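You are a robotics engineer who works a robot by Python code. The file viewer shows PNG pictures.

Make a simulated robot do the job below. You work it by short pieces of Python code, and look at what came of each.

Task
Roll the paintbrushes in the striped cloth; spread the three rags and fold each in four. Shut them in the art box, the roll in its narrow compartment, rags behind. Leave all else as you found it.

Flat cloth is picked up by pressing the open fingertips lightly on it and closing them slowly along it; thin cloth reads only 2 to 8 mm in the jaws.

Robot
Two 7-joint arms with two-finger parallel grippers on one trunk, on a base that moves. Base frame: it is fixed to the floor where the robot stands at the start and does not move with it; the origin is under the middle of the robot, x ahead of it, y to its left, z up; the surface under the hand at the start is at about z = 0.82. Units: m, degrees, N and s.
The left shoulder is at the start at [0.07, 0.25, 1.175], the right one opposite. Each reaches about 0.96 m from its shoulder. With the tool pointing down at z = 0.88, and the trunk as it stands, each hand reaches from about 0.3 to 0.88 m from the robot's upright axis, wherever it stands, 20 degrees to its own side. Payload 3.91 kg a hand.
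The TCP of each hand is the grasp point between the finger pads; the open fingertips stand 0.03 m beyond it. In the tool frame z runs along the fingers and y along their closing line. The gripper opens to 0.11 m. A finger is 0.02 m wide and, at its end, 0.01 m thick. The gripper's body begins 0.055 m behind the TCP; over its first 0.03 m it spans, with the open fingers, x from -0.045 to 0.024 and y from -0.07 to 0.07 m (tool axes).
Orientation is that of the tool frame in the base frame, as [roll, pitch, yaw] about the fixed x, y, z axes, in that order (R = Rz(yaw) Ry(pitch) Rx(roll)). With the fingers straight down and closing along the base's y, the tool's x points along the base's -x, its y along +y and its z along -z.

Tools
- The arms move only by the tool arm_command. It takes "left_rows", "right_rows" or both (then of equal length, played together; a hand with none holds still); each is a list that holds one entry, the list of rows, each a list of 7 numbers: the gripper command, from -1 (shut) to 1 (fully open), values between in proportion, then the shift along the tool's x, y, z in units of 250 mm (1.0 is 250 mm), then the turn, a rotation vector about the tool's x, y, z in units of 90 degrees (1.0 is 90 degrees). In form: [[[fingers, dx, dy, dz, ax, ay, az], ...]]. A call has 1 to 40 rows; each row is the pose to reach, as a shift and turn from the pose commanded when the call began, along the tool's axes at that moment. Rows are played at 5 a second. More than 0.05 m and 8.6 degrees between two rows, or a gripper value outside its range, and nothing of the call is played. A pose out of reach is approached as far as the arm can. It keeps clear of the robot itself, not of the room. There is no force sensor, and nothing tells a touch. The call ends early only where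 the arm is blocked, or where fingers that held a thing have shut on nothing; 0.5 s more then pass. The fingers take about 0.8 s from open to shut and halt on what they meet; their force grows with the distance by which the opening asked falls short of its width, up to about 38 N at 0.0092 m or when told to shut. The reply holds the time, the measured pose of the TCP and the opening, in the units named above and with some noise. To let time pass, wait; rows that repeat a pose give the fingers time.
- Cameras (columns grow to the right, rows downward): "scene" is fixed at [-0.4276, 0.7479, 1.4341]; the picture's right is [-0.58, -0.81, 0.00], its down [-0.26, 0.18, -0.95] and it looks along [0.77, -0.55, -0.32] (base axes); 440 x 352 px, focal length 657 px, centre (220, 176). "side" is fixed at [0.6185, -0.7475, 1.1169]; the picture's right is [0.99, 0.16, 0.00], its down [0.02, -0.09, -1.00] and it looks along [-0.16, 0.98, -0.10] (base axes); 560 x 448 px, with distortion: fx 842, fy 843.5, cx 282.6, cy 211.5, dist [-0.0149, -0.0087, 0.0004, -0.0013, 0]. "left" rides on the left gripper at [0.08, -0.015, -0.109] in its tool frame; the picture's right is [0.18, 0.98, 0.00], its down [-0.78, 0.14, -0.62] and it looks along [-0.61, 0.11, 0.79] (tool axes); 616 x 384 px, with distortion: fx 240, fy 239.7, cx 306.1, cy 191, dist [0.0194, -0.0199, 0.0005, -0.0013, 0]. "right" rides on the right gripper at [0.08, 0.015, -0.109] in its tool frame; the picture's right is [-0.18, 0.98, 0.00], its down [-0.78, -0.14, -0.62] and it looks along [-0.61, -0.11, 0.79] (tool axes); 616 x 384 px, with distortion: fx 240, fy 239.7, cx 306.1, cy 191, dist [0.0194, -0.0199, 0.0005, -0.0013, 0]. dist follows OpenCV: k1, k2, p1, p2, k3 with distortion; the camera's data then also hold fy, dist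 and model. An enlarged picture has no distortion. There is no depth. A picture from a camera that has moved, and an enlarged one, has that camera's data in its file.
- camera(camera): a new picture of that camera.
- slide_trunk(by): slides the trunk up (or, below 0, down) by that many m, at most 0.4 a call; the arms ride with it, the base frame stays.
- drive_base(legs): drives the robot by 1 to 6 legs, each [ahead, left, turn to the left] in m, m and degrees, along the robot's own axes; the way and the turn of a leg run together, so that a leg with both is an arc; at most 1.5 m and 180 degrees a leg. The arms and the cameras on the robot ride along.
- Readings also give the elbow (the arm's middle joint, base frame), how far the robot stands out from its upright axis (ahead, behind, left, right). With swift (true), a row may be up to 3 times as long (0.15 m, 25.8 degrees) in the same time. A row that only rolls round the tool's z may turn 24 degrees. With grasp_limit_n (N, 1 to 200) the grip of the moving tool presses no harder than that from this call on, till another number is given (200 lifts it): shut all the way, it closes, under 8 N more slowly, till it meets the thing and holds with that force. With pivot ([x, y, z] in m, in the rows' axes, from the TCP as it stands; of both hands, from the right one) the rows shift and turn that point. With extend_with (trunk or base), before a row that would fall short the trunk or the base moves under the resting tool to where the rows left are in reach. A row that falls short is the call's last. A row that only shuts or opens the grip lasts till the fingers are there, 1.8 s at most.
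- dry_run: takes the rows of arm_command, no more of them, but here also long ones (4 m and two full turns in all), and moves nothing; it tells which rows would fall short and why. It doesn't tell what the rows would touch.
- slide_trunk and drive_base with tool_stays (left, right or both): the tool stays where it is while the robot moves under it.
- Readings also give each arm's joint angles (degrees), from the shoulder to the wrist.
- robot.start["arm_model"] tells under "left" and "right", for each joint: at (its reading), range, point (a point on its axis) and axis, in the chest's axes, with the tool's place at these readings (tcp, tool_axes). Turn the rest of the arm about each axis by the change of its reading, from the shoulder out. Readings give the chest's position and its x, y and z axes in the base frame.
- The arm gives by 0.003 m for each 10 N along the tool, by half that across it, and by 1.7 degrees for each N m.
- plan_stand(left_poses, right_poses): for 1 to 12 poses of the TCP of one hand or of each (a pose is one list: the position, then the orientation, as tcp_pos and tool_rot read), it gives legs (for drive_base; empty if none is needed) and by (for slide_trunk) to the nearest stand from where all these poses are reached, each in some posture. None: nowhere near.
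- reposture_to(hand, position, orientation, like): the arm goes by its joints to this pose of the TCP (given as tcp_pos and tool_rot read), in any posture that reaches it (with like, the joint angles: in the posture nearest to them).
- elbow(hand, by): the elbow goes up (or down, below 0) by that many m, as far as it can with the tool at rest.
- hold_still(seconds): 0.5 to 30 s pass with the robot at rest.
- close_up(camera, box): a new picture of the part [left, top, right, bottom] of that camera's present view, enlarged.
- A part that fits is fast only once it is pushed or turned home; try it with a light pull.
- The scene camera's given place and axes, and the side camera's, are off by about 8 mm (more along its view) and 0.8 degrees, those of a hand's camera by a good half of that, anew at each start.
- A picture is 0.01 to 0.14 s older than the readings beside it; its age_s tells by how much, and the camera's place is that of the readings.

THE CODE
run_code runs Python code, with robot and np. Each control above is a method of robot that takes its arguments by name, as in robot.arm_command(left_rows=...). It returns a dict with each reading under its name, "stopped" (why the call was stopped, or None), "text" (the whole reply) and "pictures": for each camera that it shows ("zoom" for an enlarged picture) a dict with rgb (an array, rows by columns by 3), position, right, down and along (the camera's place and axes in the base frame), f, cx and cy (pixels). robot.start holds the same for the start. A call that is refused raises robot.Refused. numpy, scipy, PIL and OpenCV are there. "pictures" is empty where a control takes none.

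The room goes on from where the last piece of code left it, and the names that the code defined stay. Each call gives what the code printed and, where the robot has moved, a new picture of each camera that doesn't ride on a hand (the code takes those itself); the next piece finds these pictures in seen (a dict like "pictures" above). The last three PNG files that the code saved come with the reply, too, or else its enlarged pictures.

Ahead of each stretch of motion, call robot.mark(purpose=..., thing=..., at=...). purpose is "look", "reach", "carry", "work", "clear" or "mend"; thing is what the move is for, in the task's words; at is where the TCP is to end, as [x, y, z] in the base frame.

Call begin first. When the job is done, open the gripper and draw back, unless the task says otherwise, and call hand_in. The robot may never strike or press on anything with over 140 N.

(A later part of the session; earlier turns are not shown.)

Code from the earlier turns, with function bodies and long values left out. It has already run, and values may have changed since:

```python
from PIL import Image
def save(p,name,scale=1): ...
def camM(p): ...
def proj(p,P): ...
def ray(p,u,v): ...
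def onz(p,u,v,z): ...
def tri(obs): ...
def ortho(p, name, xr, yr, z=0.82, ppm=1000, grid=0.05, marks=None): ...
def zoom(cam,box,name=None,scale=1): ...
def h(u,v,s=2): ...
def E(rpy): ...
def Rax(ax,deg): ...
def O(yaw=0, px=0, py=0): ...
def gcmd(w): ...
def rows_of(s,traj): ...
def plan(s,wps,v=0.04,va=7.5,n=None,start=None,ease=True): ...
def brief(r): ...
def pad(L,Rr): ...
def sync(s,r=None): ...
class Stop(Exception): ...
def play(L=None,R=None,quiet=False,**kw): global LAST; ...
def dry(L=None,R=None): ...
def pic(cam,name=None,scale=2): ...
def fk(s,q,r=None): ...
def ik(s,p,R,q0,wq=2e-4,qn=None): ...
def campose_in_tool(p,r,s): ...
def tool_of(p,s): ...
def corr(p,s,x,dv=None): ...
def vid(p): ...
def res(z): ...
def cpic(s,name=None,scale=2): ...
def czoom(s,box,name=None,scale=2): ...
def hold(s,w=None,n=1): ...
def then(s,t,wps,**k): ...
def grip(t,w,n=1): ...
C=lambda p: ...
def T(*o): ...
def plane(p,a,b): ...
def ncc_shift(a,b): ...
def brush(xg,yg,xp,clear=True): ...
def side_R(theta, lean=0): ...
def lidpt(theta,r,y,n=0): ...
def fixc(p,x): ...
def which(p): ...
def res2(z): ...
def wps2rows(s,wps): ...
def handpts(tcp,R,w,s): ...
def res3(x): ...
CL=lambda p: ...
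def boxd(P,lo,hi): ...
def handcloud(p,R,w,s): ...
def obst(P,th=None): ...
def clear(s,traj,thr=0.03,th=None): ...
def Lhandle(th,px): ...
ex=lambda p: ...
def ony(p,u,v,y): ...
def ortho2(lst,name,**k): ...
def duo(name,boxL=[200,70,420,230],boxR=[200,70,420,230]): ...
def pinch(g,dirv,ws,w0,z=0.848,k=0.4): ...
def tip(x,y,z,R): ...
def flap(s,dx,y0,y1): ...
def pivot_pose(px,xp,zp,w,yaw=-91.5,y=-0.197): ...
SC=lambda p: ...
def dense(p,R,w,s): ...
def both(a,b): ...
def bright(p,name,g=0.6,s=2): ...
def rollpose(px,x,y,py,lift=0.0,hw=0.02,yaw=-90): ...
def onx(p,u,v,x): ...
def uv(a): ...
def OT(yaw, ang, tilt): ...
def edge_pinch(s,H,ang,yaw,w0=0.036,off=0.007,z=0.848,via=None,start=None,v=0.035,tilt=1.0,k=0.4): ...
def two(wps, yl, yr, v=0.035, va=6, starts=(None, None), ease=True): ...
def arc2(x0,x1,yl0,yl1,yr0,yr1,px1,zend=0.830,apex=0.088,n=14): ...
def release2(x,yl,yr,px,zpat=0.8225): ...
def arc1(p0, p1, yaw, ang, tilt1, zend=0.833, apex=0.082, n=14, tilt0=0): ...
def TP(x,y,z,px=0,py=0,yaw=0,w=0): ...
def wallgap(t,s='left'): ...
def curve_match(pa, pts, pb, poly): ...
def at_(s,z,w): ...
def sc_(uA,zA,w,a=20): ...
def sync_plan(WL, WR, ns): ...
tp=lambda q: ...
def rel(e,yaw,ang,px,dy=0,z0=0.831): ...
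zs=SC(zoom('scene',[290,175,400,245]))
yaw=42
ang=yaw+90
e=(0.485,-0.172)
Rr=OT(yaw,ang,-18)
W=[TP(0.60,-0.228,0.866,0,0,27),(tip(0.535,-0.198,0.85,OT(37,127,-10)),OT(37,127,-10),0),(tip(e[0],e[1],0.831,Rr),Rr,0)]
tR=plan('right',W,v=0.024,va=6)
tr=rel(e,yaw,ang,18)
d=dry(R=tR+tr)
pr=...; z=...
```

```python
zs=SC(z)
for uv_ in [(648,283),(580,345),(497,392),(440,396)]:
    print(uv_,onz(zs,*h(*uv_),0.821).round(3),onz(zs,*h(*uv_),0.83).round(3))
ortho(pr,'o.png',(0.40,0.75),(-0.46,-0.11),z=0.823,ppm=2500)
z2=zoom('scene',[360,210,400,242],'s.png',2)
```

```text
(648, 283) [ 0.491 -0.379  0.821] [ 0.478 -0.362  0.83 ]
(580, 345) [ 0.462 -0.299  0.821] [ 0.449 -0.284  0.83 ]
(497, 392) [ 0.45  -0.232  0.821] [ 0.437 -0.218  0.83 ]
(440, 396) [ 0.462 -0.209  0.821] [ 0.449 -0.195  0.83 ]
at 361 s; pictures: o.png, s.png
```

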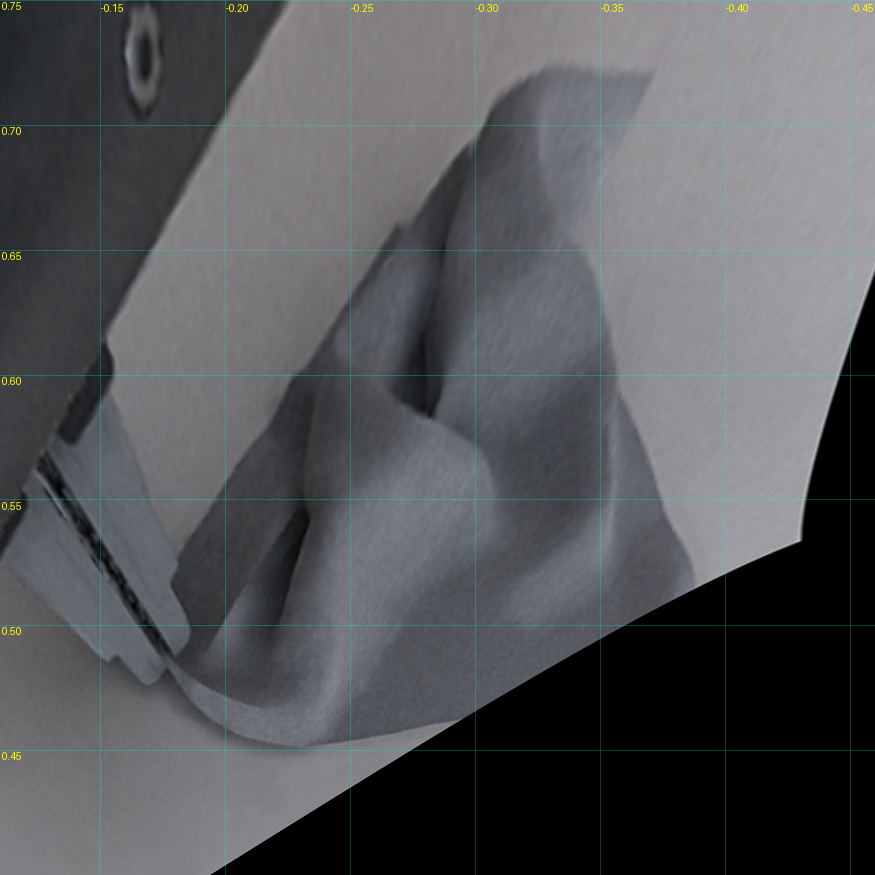

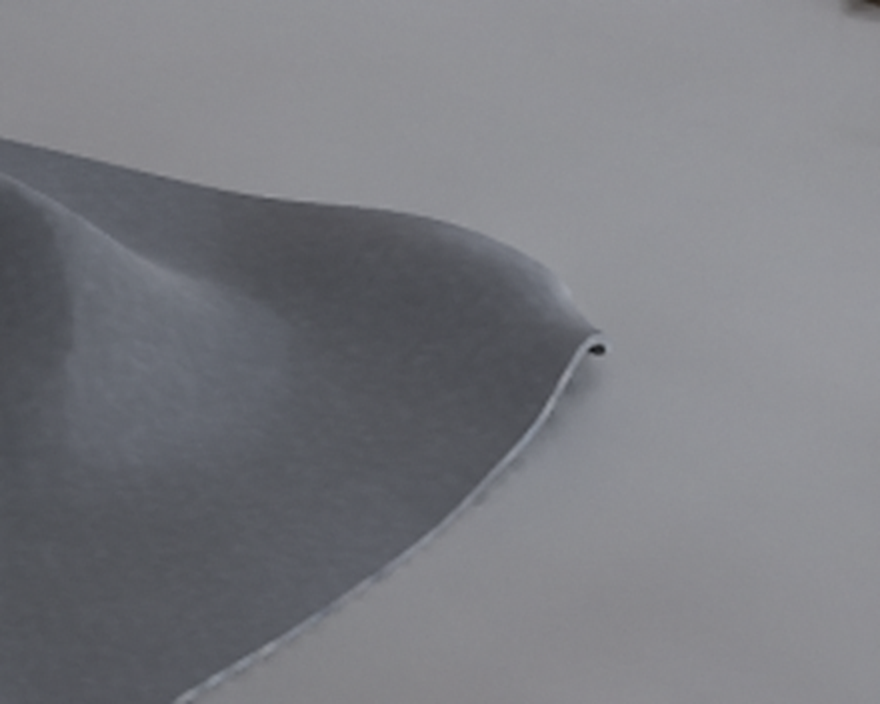

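```python
tR=then('right',tr,[(np.array([0.455,-0.16,0.895]),O(35),0.036),(np.array([0.465,-0.27,0.925]),O(-15),0.036),(np.array([0.48,-0.385,0.92]),O(-90),0.036)],v=0.035,va=8)
n=len(tR)
tL=hold('left',n=n-12)+plan('left',[(np.array([0.475,-0.11,0.965]),O(-90),0.036),(np.array([0.465,-0.175,0.92]),O(-90),0.036)],n=12)
clear('right',tR);clear('left',tL);both(tL,tR)
d=dry(L=tL,R=tR)
if 'every row' in d['text']:
    robot.mark(purpose='clear',thing='grey rag',at=[float(v) for v in tr[-1][0]])
    play(R=tR[:5],quiet=True)
    robot.mark(purpose='reach',thing='grey rag',at=[float(v) for v in tR[-1][0]])
    r=play(L=tL[5:],R=tR[5:])
    pl=cpic('left','l.png');pr=cpic('right','r.png');z=zoom('scene',[255,180,435,300],'s.png',2)
```

```text
right n=23 {'fing-table': (0.008, 3)}
left n=23 {}
hands (0.038, 'body', 'wrist', 0)
every row is in reach
t=367.1 stop=None
  l p[0.4652, -0.175, 0.9202] rot[-179.9, 0.1, 90.1] w0.0369 err(mm)[0.2 0.  0.2] q[92, 24, -100, 114, 88, -80, 1]
  r p[0.4804, -0.3844, 0.9199] rot[-179.7, 0.0, 90.2] w0.0365 err(mm)[ 0.4  0.6 -0.1] q[101, 45, -111, 121, -90, 74, -16]
at 367 s; pictures: scene, side, l.png, r.png, s.png
```

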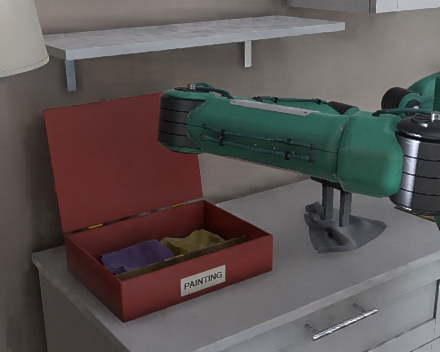

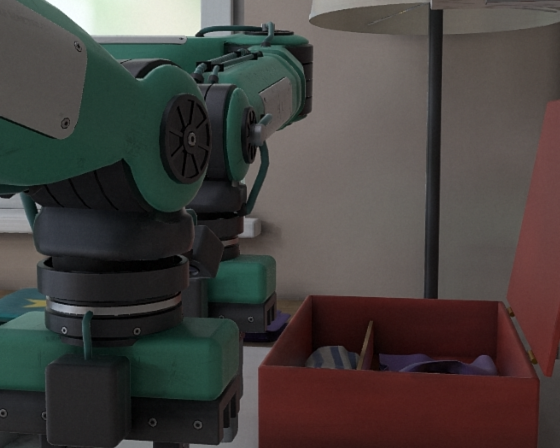

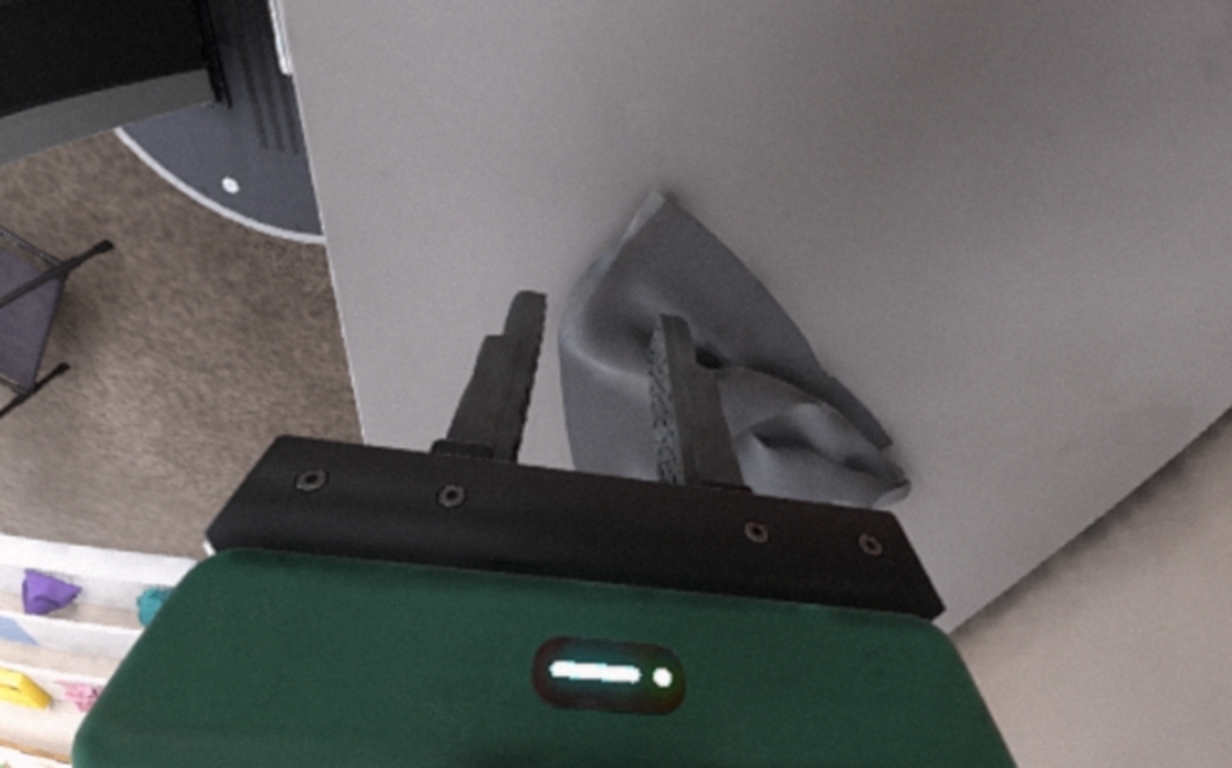

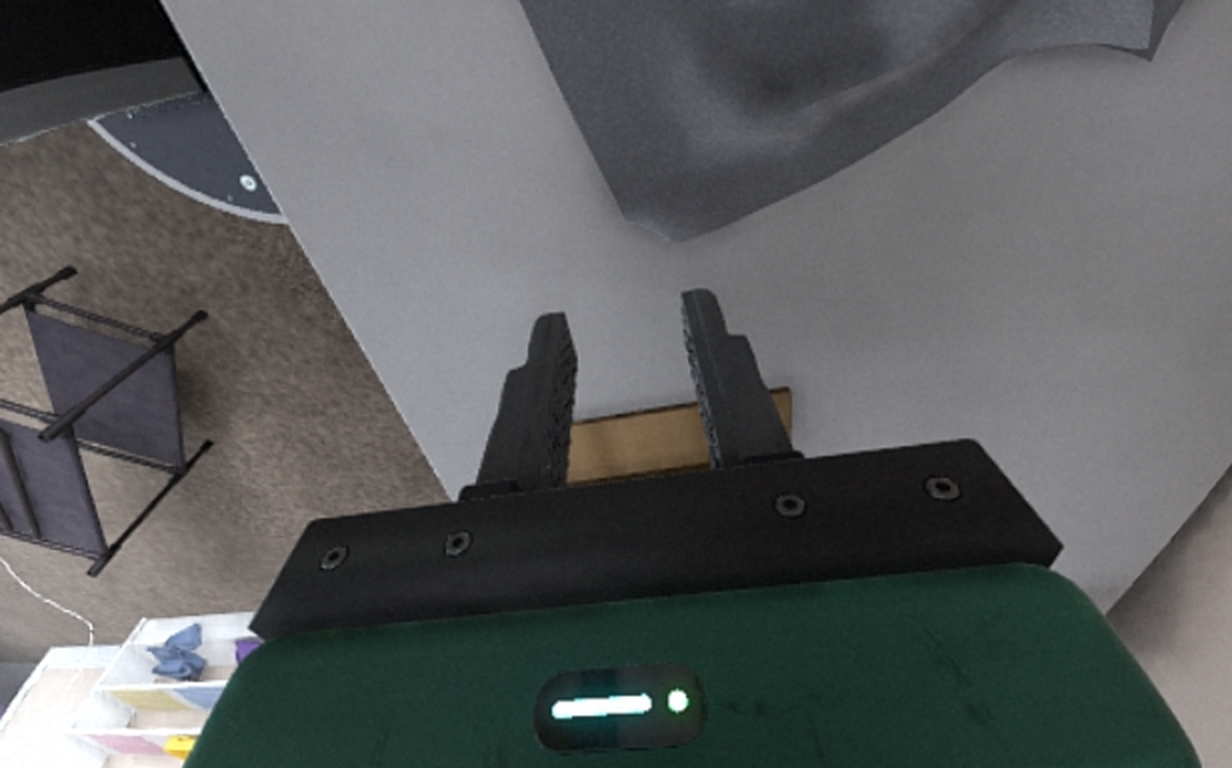

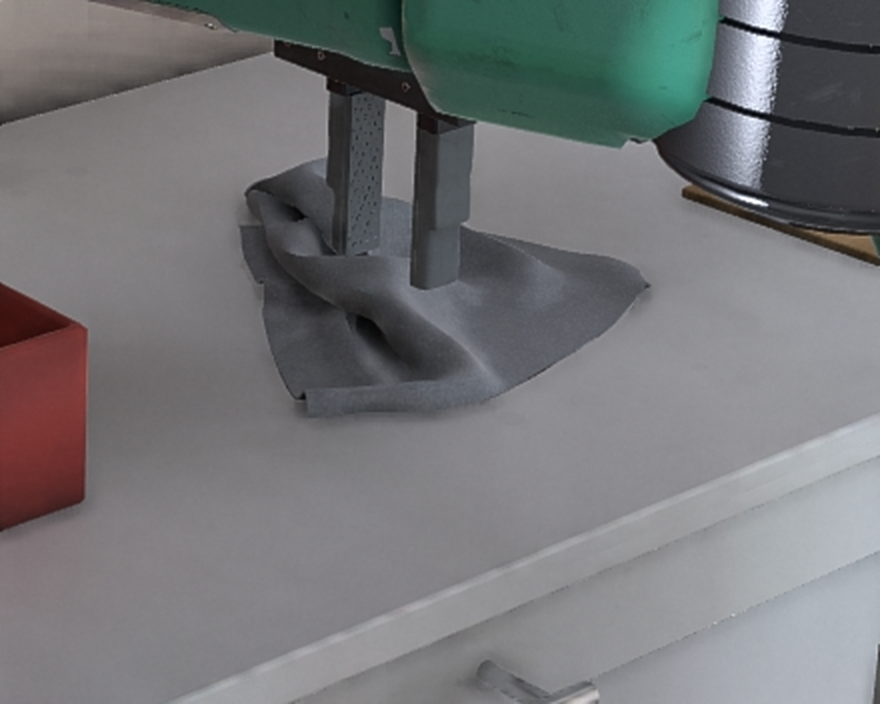

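```python
a,b=duo('d.png',[240,70,400,170],[250,60,410,160])
ia=ortho(a,'oa.png',(0.42,0.56),(-0.26,-0.12),z=0.823,ppm=5000,grid=0.02)
ib=ortho(b,'ob.png',(0.44,0.58),(-0.43,-0.29),z=0.823,ppm=5000,grid=0.02)
Image.fromarray(np.concatenate([np.array(Image.open('oa.png').convert('RGB')),np.array(Image.open('ob.png').convert('RGB'))],1)).save('o.png')
a,b=duo('d.png',[240,70,400,170],[250,60,410,160])
zs=SC(zoom('scene',[305,225,365,265],'s.png',2))
```

```text
at 367 s; pictures: o.png, d.png, s.png
```

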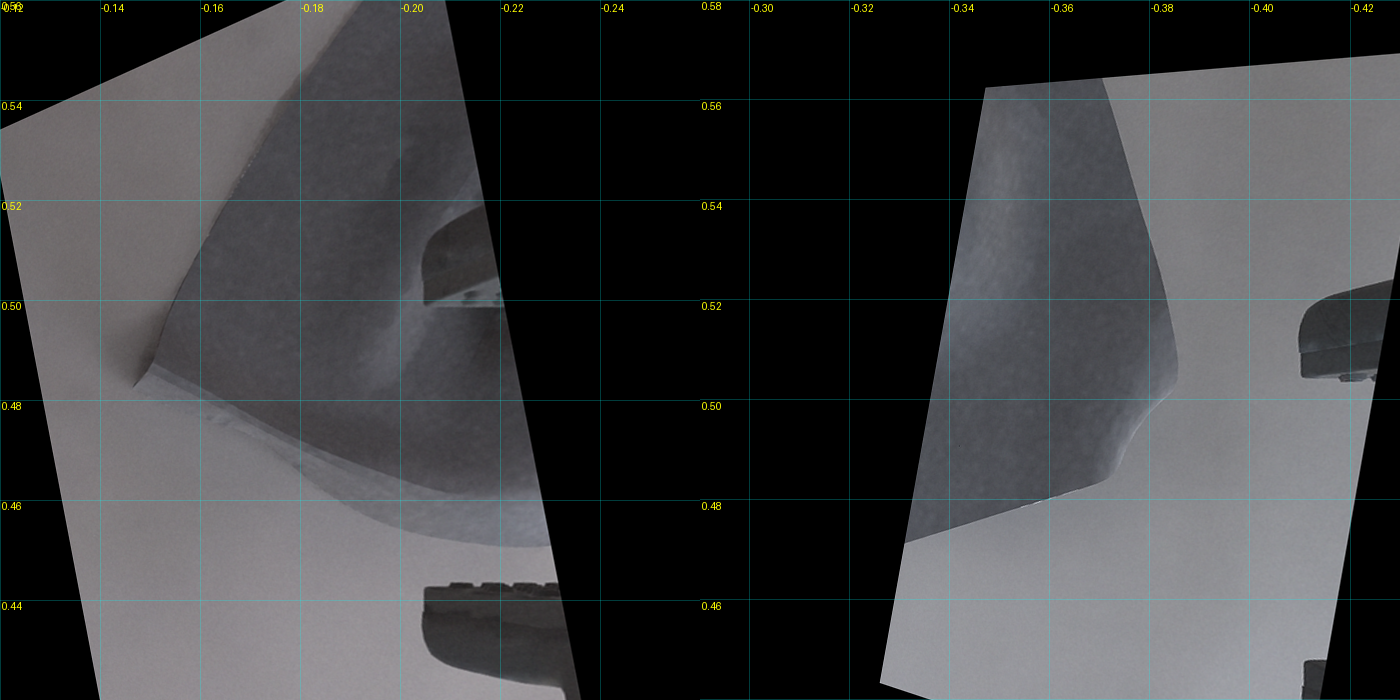

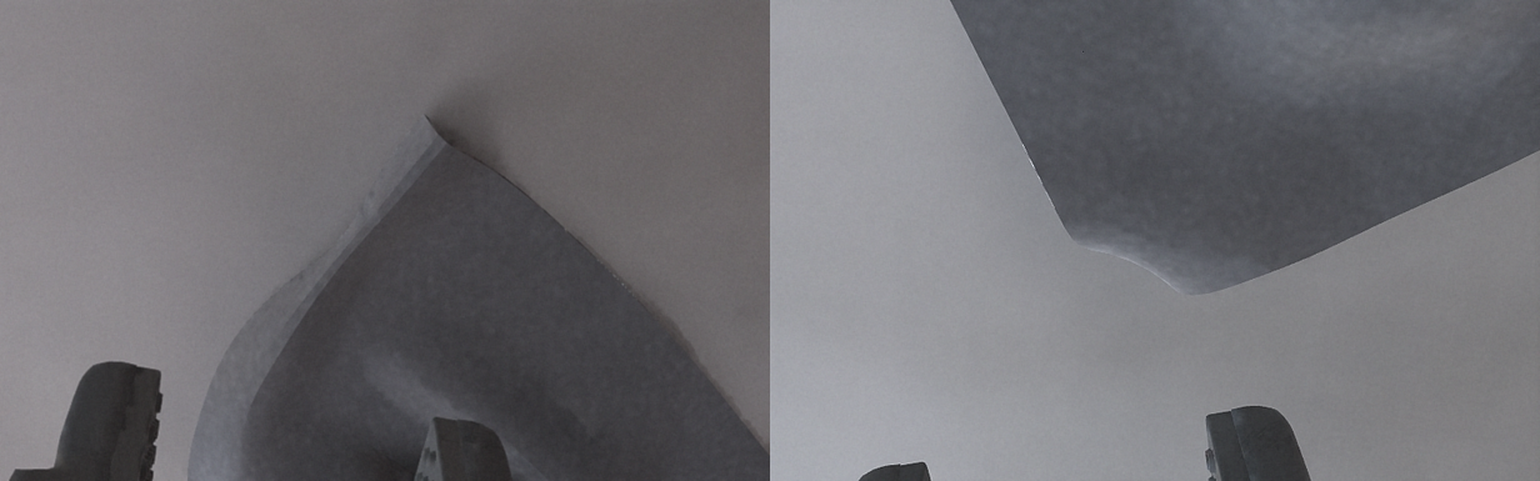

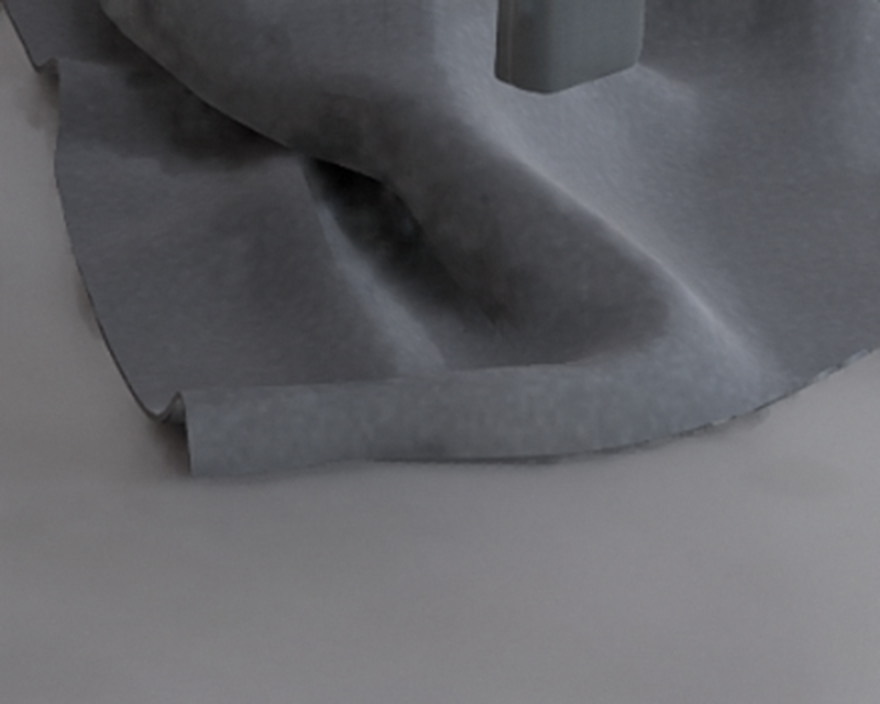

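```python
tL=edge_pinch('left',(0.4768,-0.1605),-20,-110,w0=0.031,off=0.008)
tR=edge_pinch('right',(0.4800,-0.358),14,-76,w0=0.036,off=0.007)
print(len(tL),len(tR));print(tL[-1][0],tR[-1][0])
both(tL,tR);d=dry(L=tL,R=tR)
```

```text
11 11
[ 0.49350438 -0.1665799   0.848     ] [ 0.50258502 -0.35236892  0.848     ]
hands (0.019, 'wrist', 'cam', 10)
every row is in reach
at 367 s; pictures: scene, side
```

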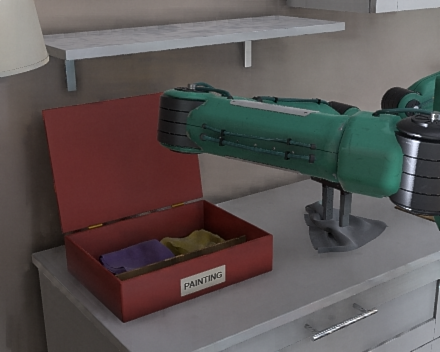

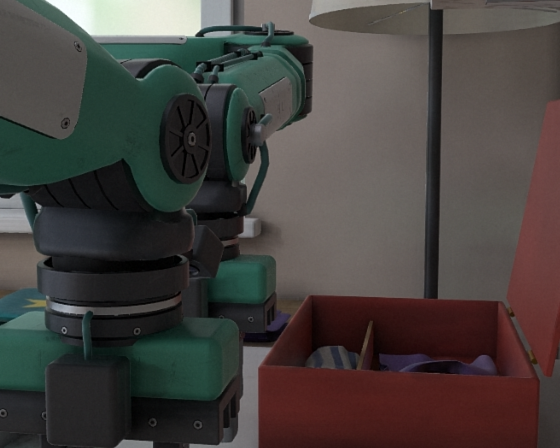

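```python
robot.mark(purpose='reach',thing='grey rag',at=[float(v) for v in tR[-1][0]])
r=play(L=tL,R=tR)
a,b=duo('d.png');z=zoom('scene',[255,180,435,300],'s.png',2)
```

```text
t=369.8 stop=None
  l p[0.4933, -0.1658, 0.8502] rot[178.8, 0.0, 70.0] w0.0027 err(mm)[-0.2  0.8  2.2] q[87, 24, -105, 108, 80, -75, -23]
  r p[0.5023, -0.3517, 0.8498] rot[178.9, -0.2, 104.0] w0.0023 err(mm)[-0.3  0.7  1.8] q[93, 38, -113, 114, -98, 69, -27]
at 370 s; pictures: scene, side, d.png, s.png
```

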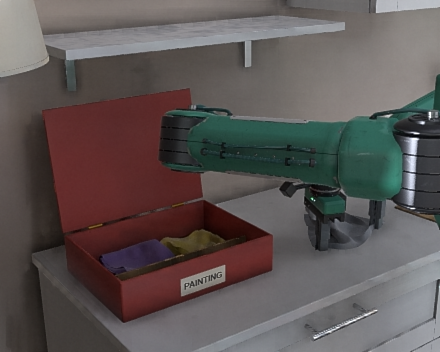

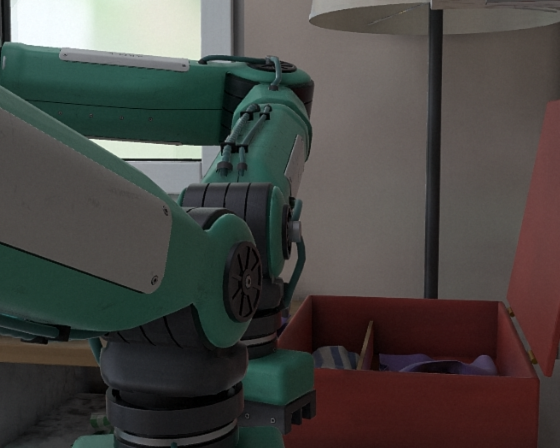

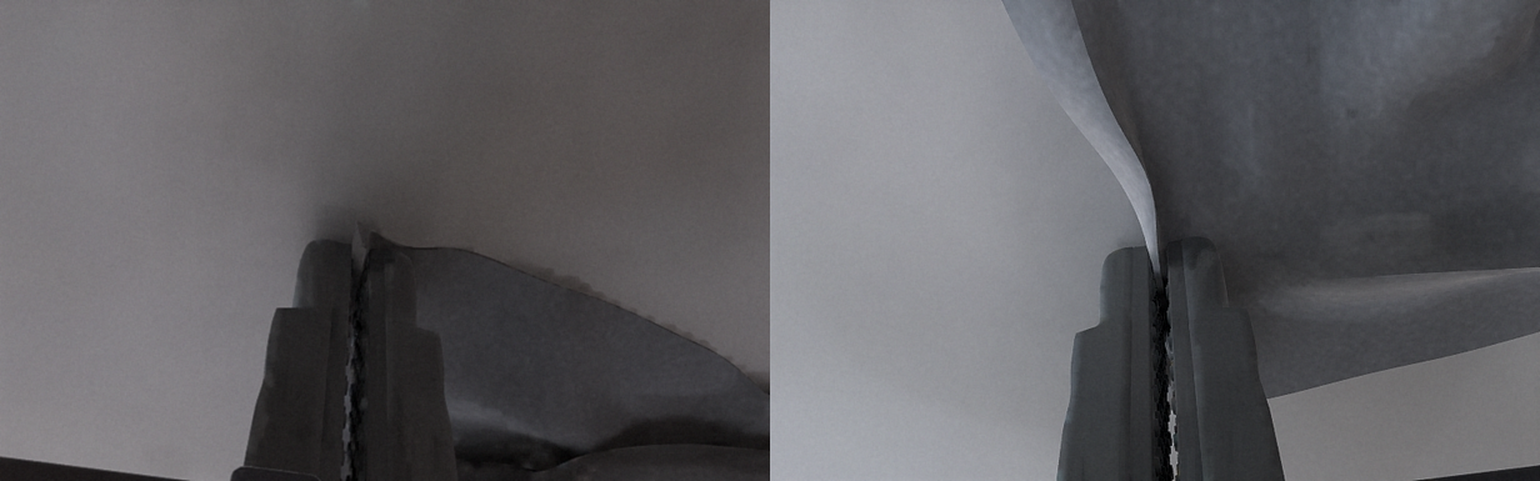

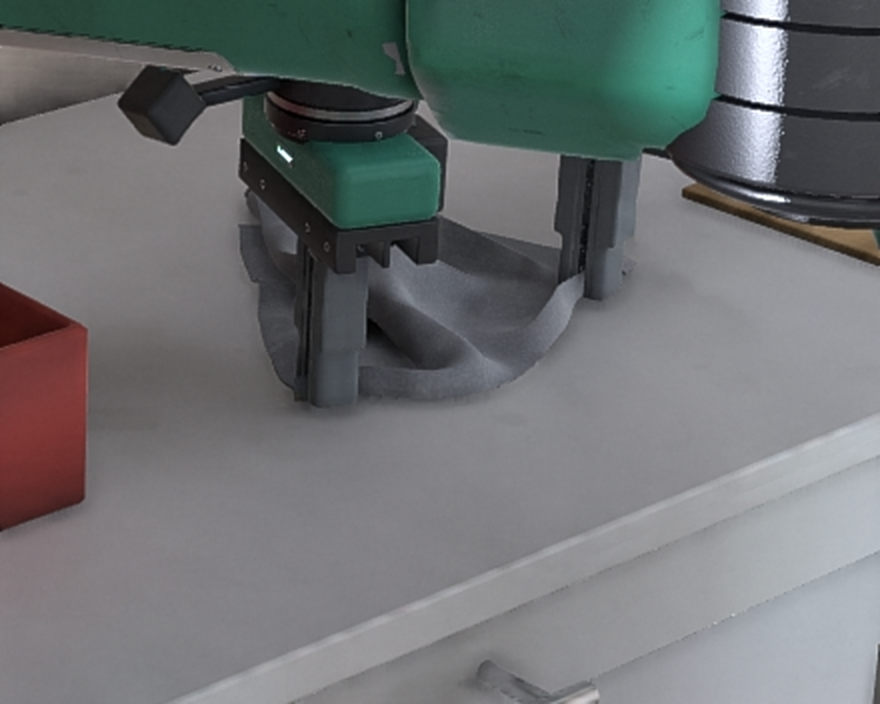

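```python
YL,YR=-0.165,-0.370
WL=[TP(0.495,-0.166,0.885,0,0,-102),TP(0.45,YL,1.0,0,0,-90),TP(0.385,YL,1.07,0,0,-90)]
WR=[TP(0.50,-0.36,0.885,0,0,-82),TP(0.45,YR,1.0,0,0,-90),TP(0.385,YR,1.07,0,0,-90)]
tL,tR=sync_plan(WL,WR,[3,5,5])
both(tL,tR);d=dry(L=tL,R=tR)
if 'every row' in d['text']:
    robot.mark(purpose='work',thing='grey rag',at=[float(v) for v in tR[-1][0]])
    r=play(L=tL,R=tR)
    pl=cpic('left','l.png');pr=cpic('right','r.png');z=zoom('scene',[260,130,440,290],'s.png',2)
```

```text
hands (0.022, 'wrist', 'cam', 0)
every row is in reach
t=373.0 stop=None
  l p[0.3851, -0.1656, 1.0999] rot[179.8, 0.0, 90.0] w0.0025 err(mm)[ 0.1 -0.6 -0.1] q[109, 26, -87, 124, 110, -90, 9]
  r p[0.385, -0.37, 1.0992] rot[179.7, -0.2, 90.1] w0.0025 err(mm)[ 0.   0.  -0.8] q[119, 48, -98, 133, -67, 87, -7]
at 376 s; pictures: scene, side, l.png, r.png, s.png
```

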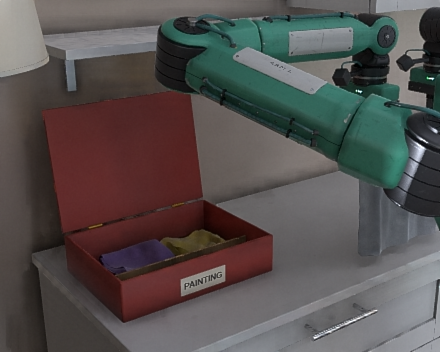

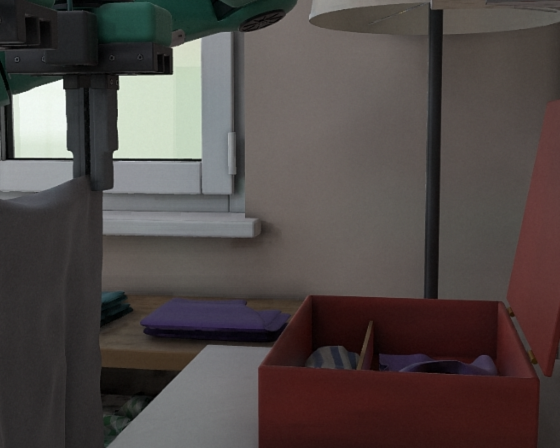

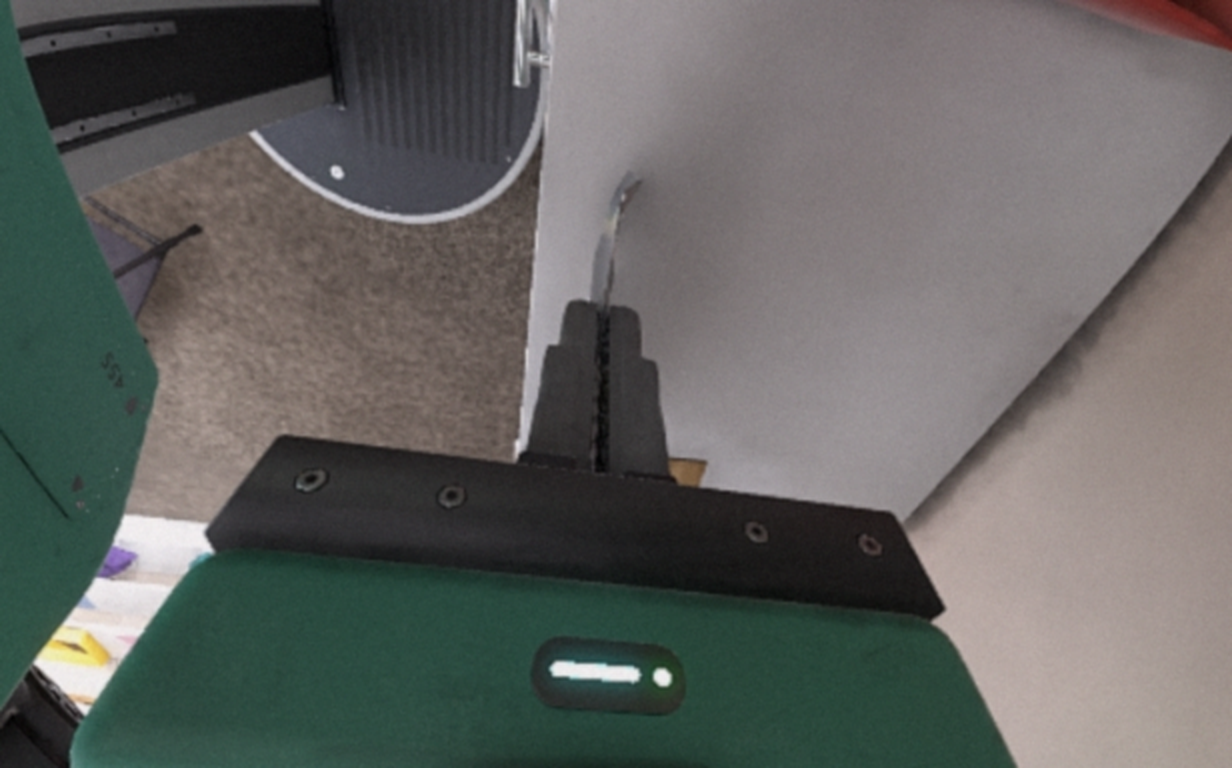

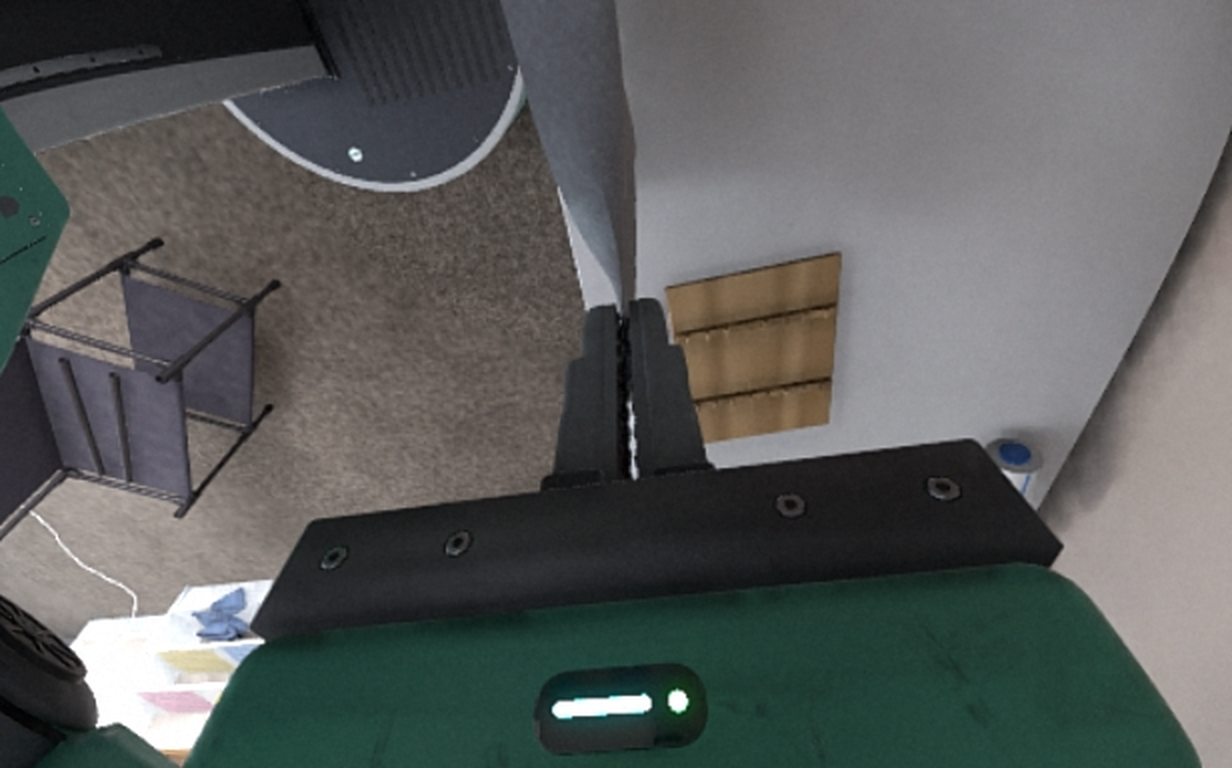

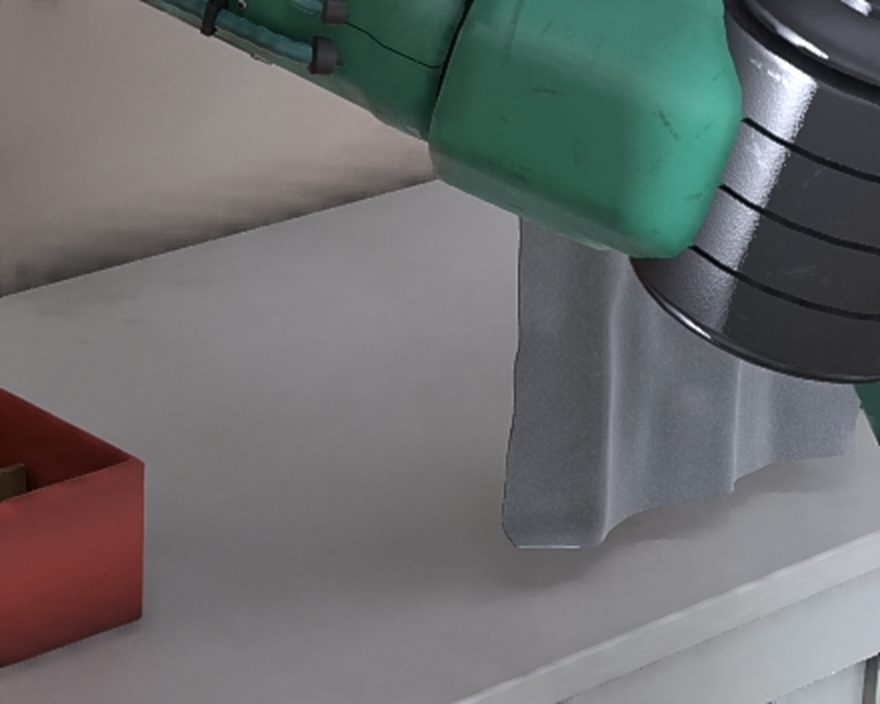

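```python
zs=SC(zoom('scene',[350,205,440,275],'s.png',2))
a=czoom('left',[270,60,370,160],'l.png')
z3=zoom('side',[0,150,140,300],'d.png',2)
```

```text
at 376 s; pictures: s.png, l.png, d.png
```

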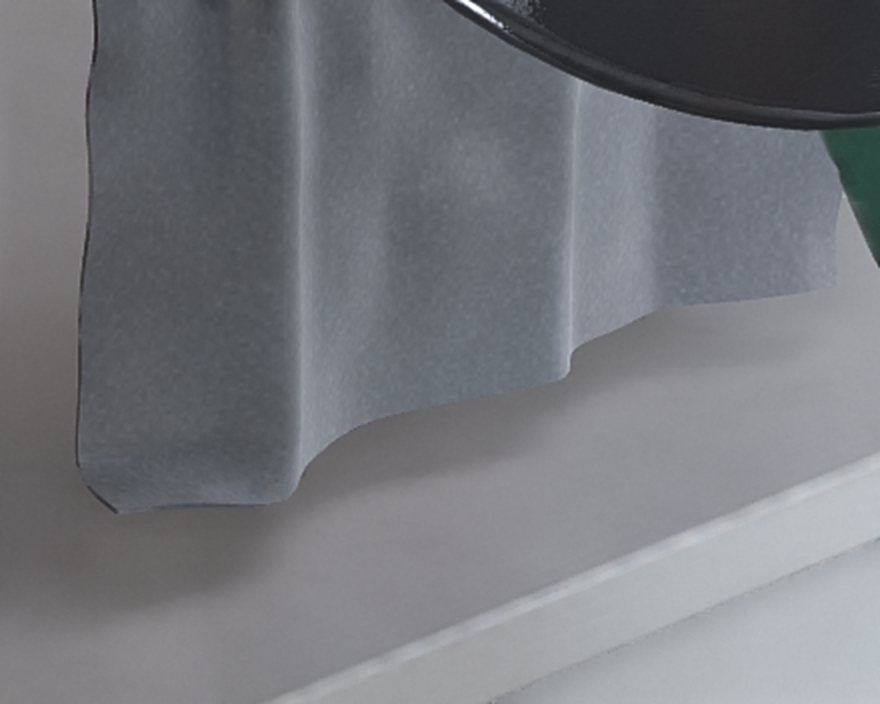

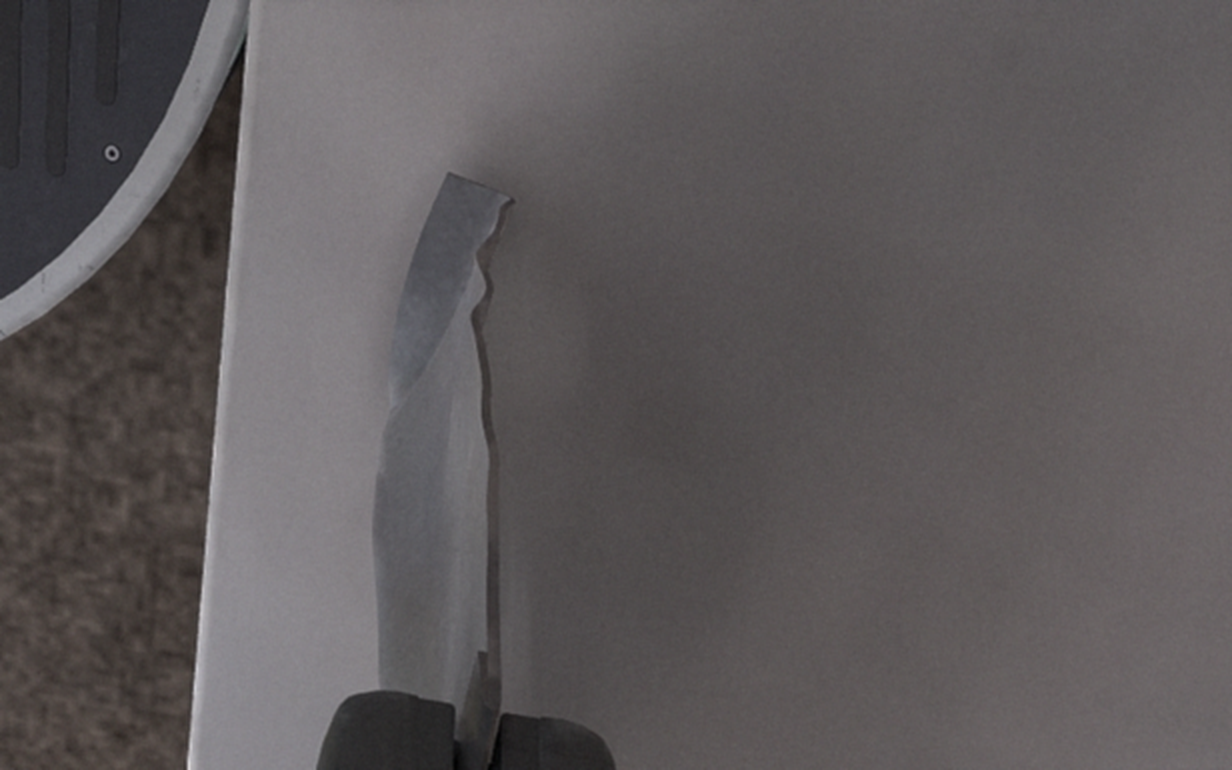

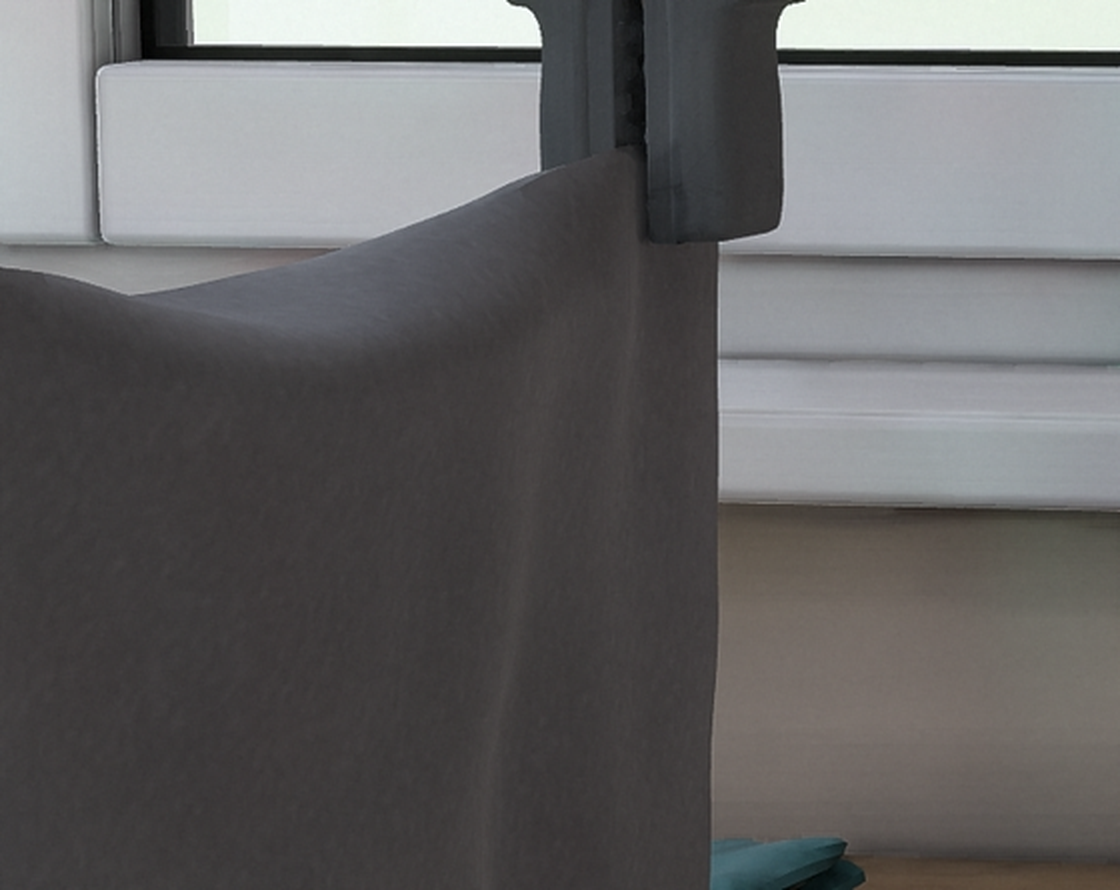

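```python
YL,YR=-0.164,-0.373
tL,tR=two([(0.393,1.053,0,0),(0.43,1.036,-3,0),(0.485,0.99,-8,0),(0.555,0.917,-15,0),(0.612,0.858,-20,0),(0.645,0.829,-24,0)],YL,YR,v=0.026)
clear('left',tL);clear('right',tR);both(tL,tR);d=dry(L=tL,R=tR)
if 'every row' in d['text']:
    robot.mark(purpose='work',thing='grey rag',at=[float(v) for v in tR[-1][0]])
    r=play(L=tL,R=tR)
    pl=cpic('left','l.png');pr=cpic('right','r.png');z=zoom('scene',[255,180,435,300],'s.png',2)
```

```text
left n=16 {'fing-table': (0.009, 15)}
right n=16 {'fing-table': (0.009, 15)}
hands (0.043, 'wrist', 'cam', 0)
every row is in reach
t=379.4 stop=None
  l p[0.6574, -0.1639, 0.8565] rot[-156.0, -0.2, 89.9] w0.0025 err(mm)[0.2 0.1 0.1] q[83, 8, -99, 54, 107, -95, -45]
  r p[0.6566, -0.3722, 0.856] rot[-156.2, 0.0, 89.9] w0.0025 err(mm)[-0.6  0.8 -0.4] q[88, 22, -108, 64, -68, 91, -52]
at 380 s; pictures: scene, side, l.png, r.png, s.png
```

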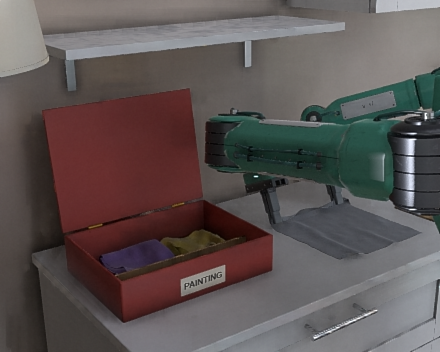

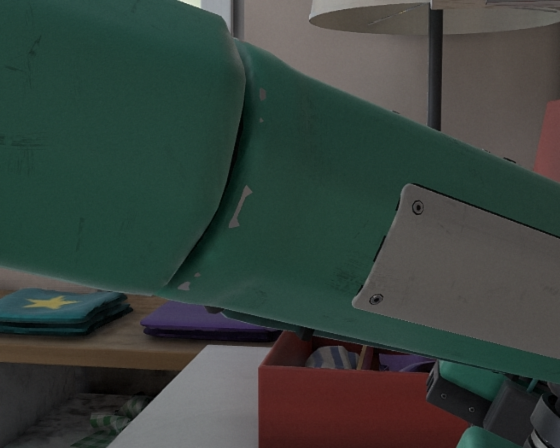

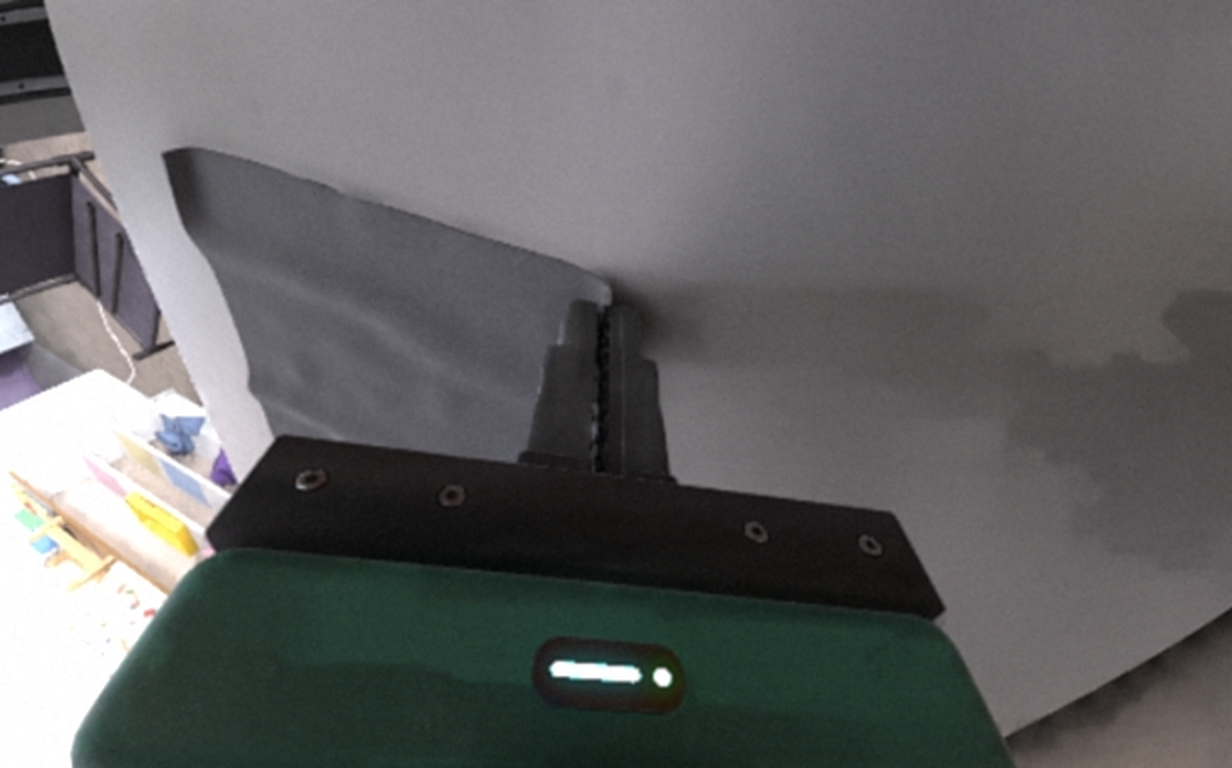

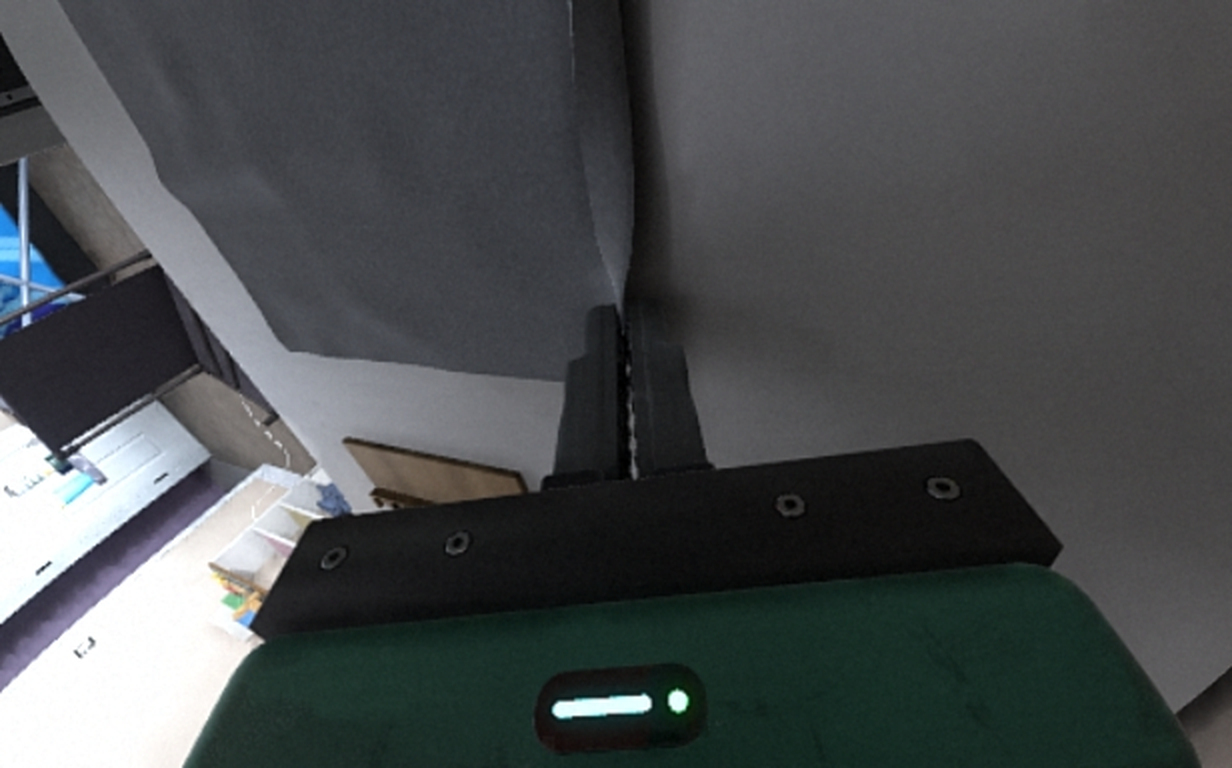

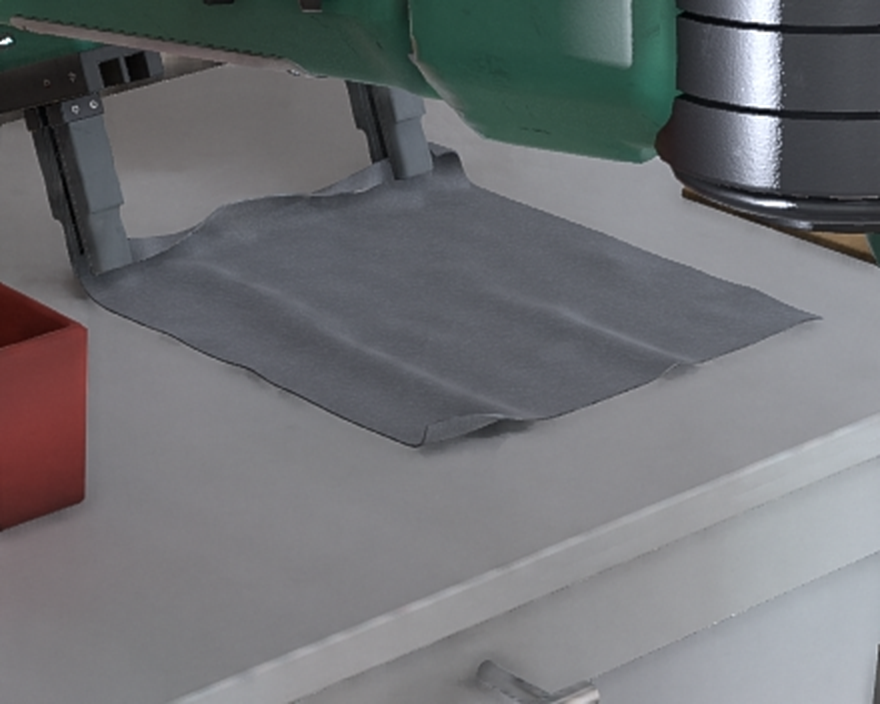

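```python
zs=SC(z)
for uv_ in [(420,446),(822,318)]: print(onz(zs,*h(*uv_),0.821).round(3))
aL=rel((0.645,YL),-90,0,24,dy=0.0,z0=0.8295);aR=rel((0.645,YR),-90,0,24,z0=0.8295)
W=[(0.675,0.865,0,0.03),(0.58,0.895,0,0.036),(0.435,0.885,0,0.036)]
bL,bR=two(W,-0.165,-0.382,v=0.04,starts=(aL[-1],aR[-1]))
tL,tR=aL+bL,aR+bR
clear('left',tL);clear('right',tR);both(tL,tR);d=dry(L=tL,R=tR)
if 'every row' in d['text']:
    robot.mark(purpose='clear',thing='grey rag',at=[float(v) for v in aR[-1][0]])
    play(L=aL+bL[:2],R=aR+bR[:2],quiet=True)
    fl=cpic('left');fr=cpic('right')
    robot.mark(purpose='reach',thing='grey rag',at=[float(v) for v in bR[-1][0]])
    r=play(L=bL[2:],R=bR[2:])
    pl=cpic('left','l.png');pr=cpic('right','r.png');z=zoom('scene',[255,180,435,300],'s.png',2)
```

```text
[ 0.432 -0.167  0.821]
[ 0.416 -0.412  0.821]
left n=14 {'fing-table': (0.006, 3)}
right n=14 {'fing-table': (0.006, 3)}
hands (0.044, 'wrist', 'cam', 0)
every row is in reach
t=384.8 stop=None
  l p[0.4358, -0.1649, 0.9147] rot[-180.0, -0.1, 90.0] w0.0350 err(mm)[ 0.8  0.1 -0.3] q[93, 24, -103, 119, 86, -78, 5]
  r p[0.4362, -0.3817, 0.9151] rot[179.9, -0.3, 90.1] w0.0355 err(mm)[1.2 0.3 0.1] q[102, 46, -115, 128, -94, 72, -9]
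at 385 s; pictures: scene, side, l.png, r.png, s.png
```

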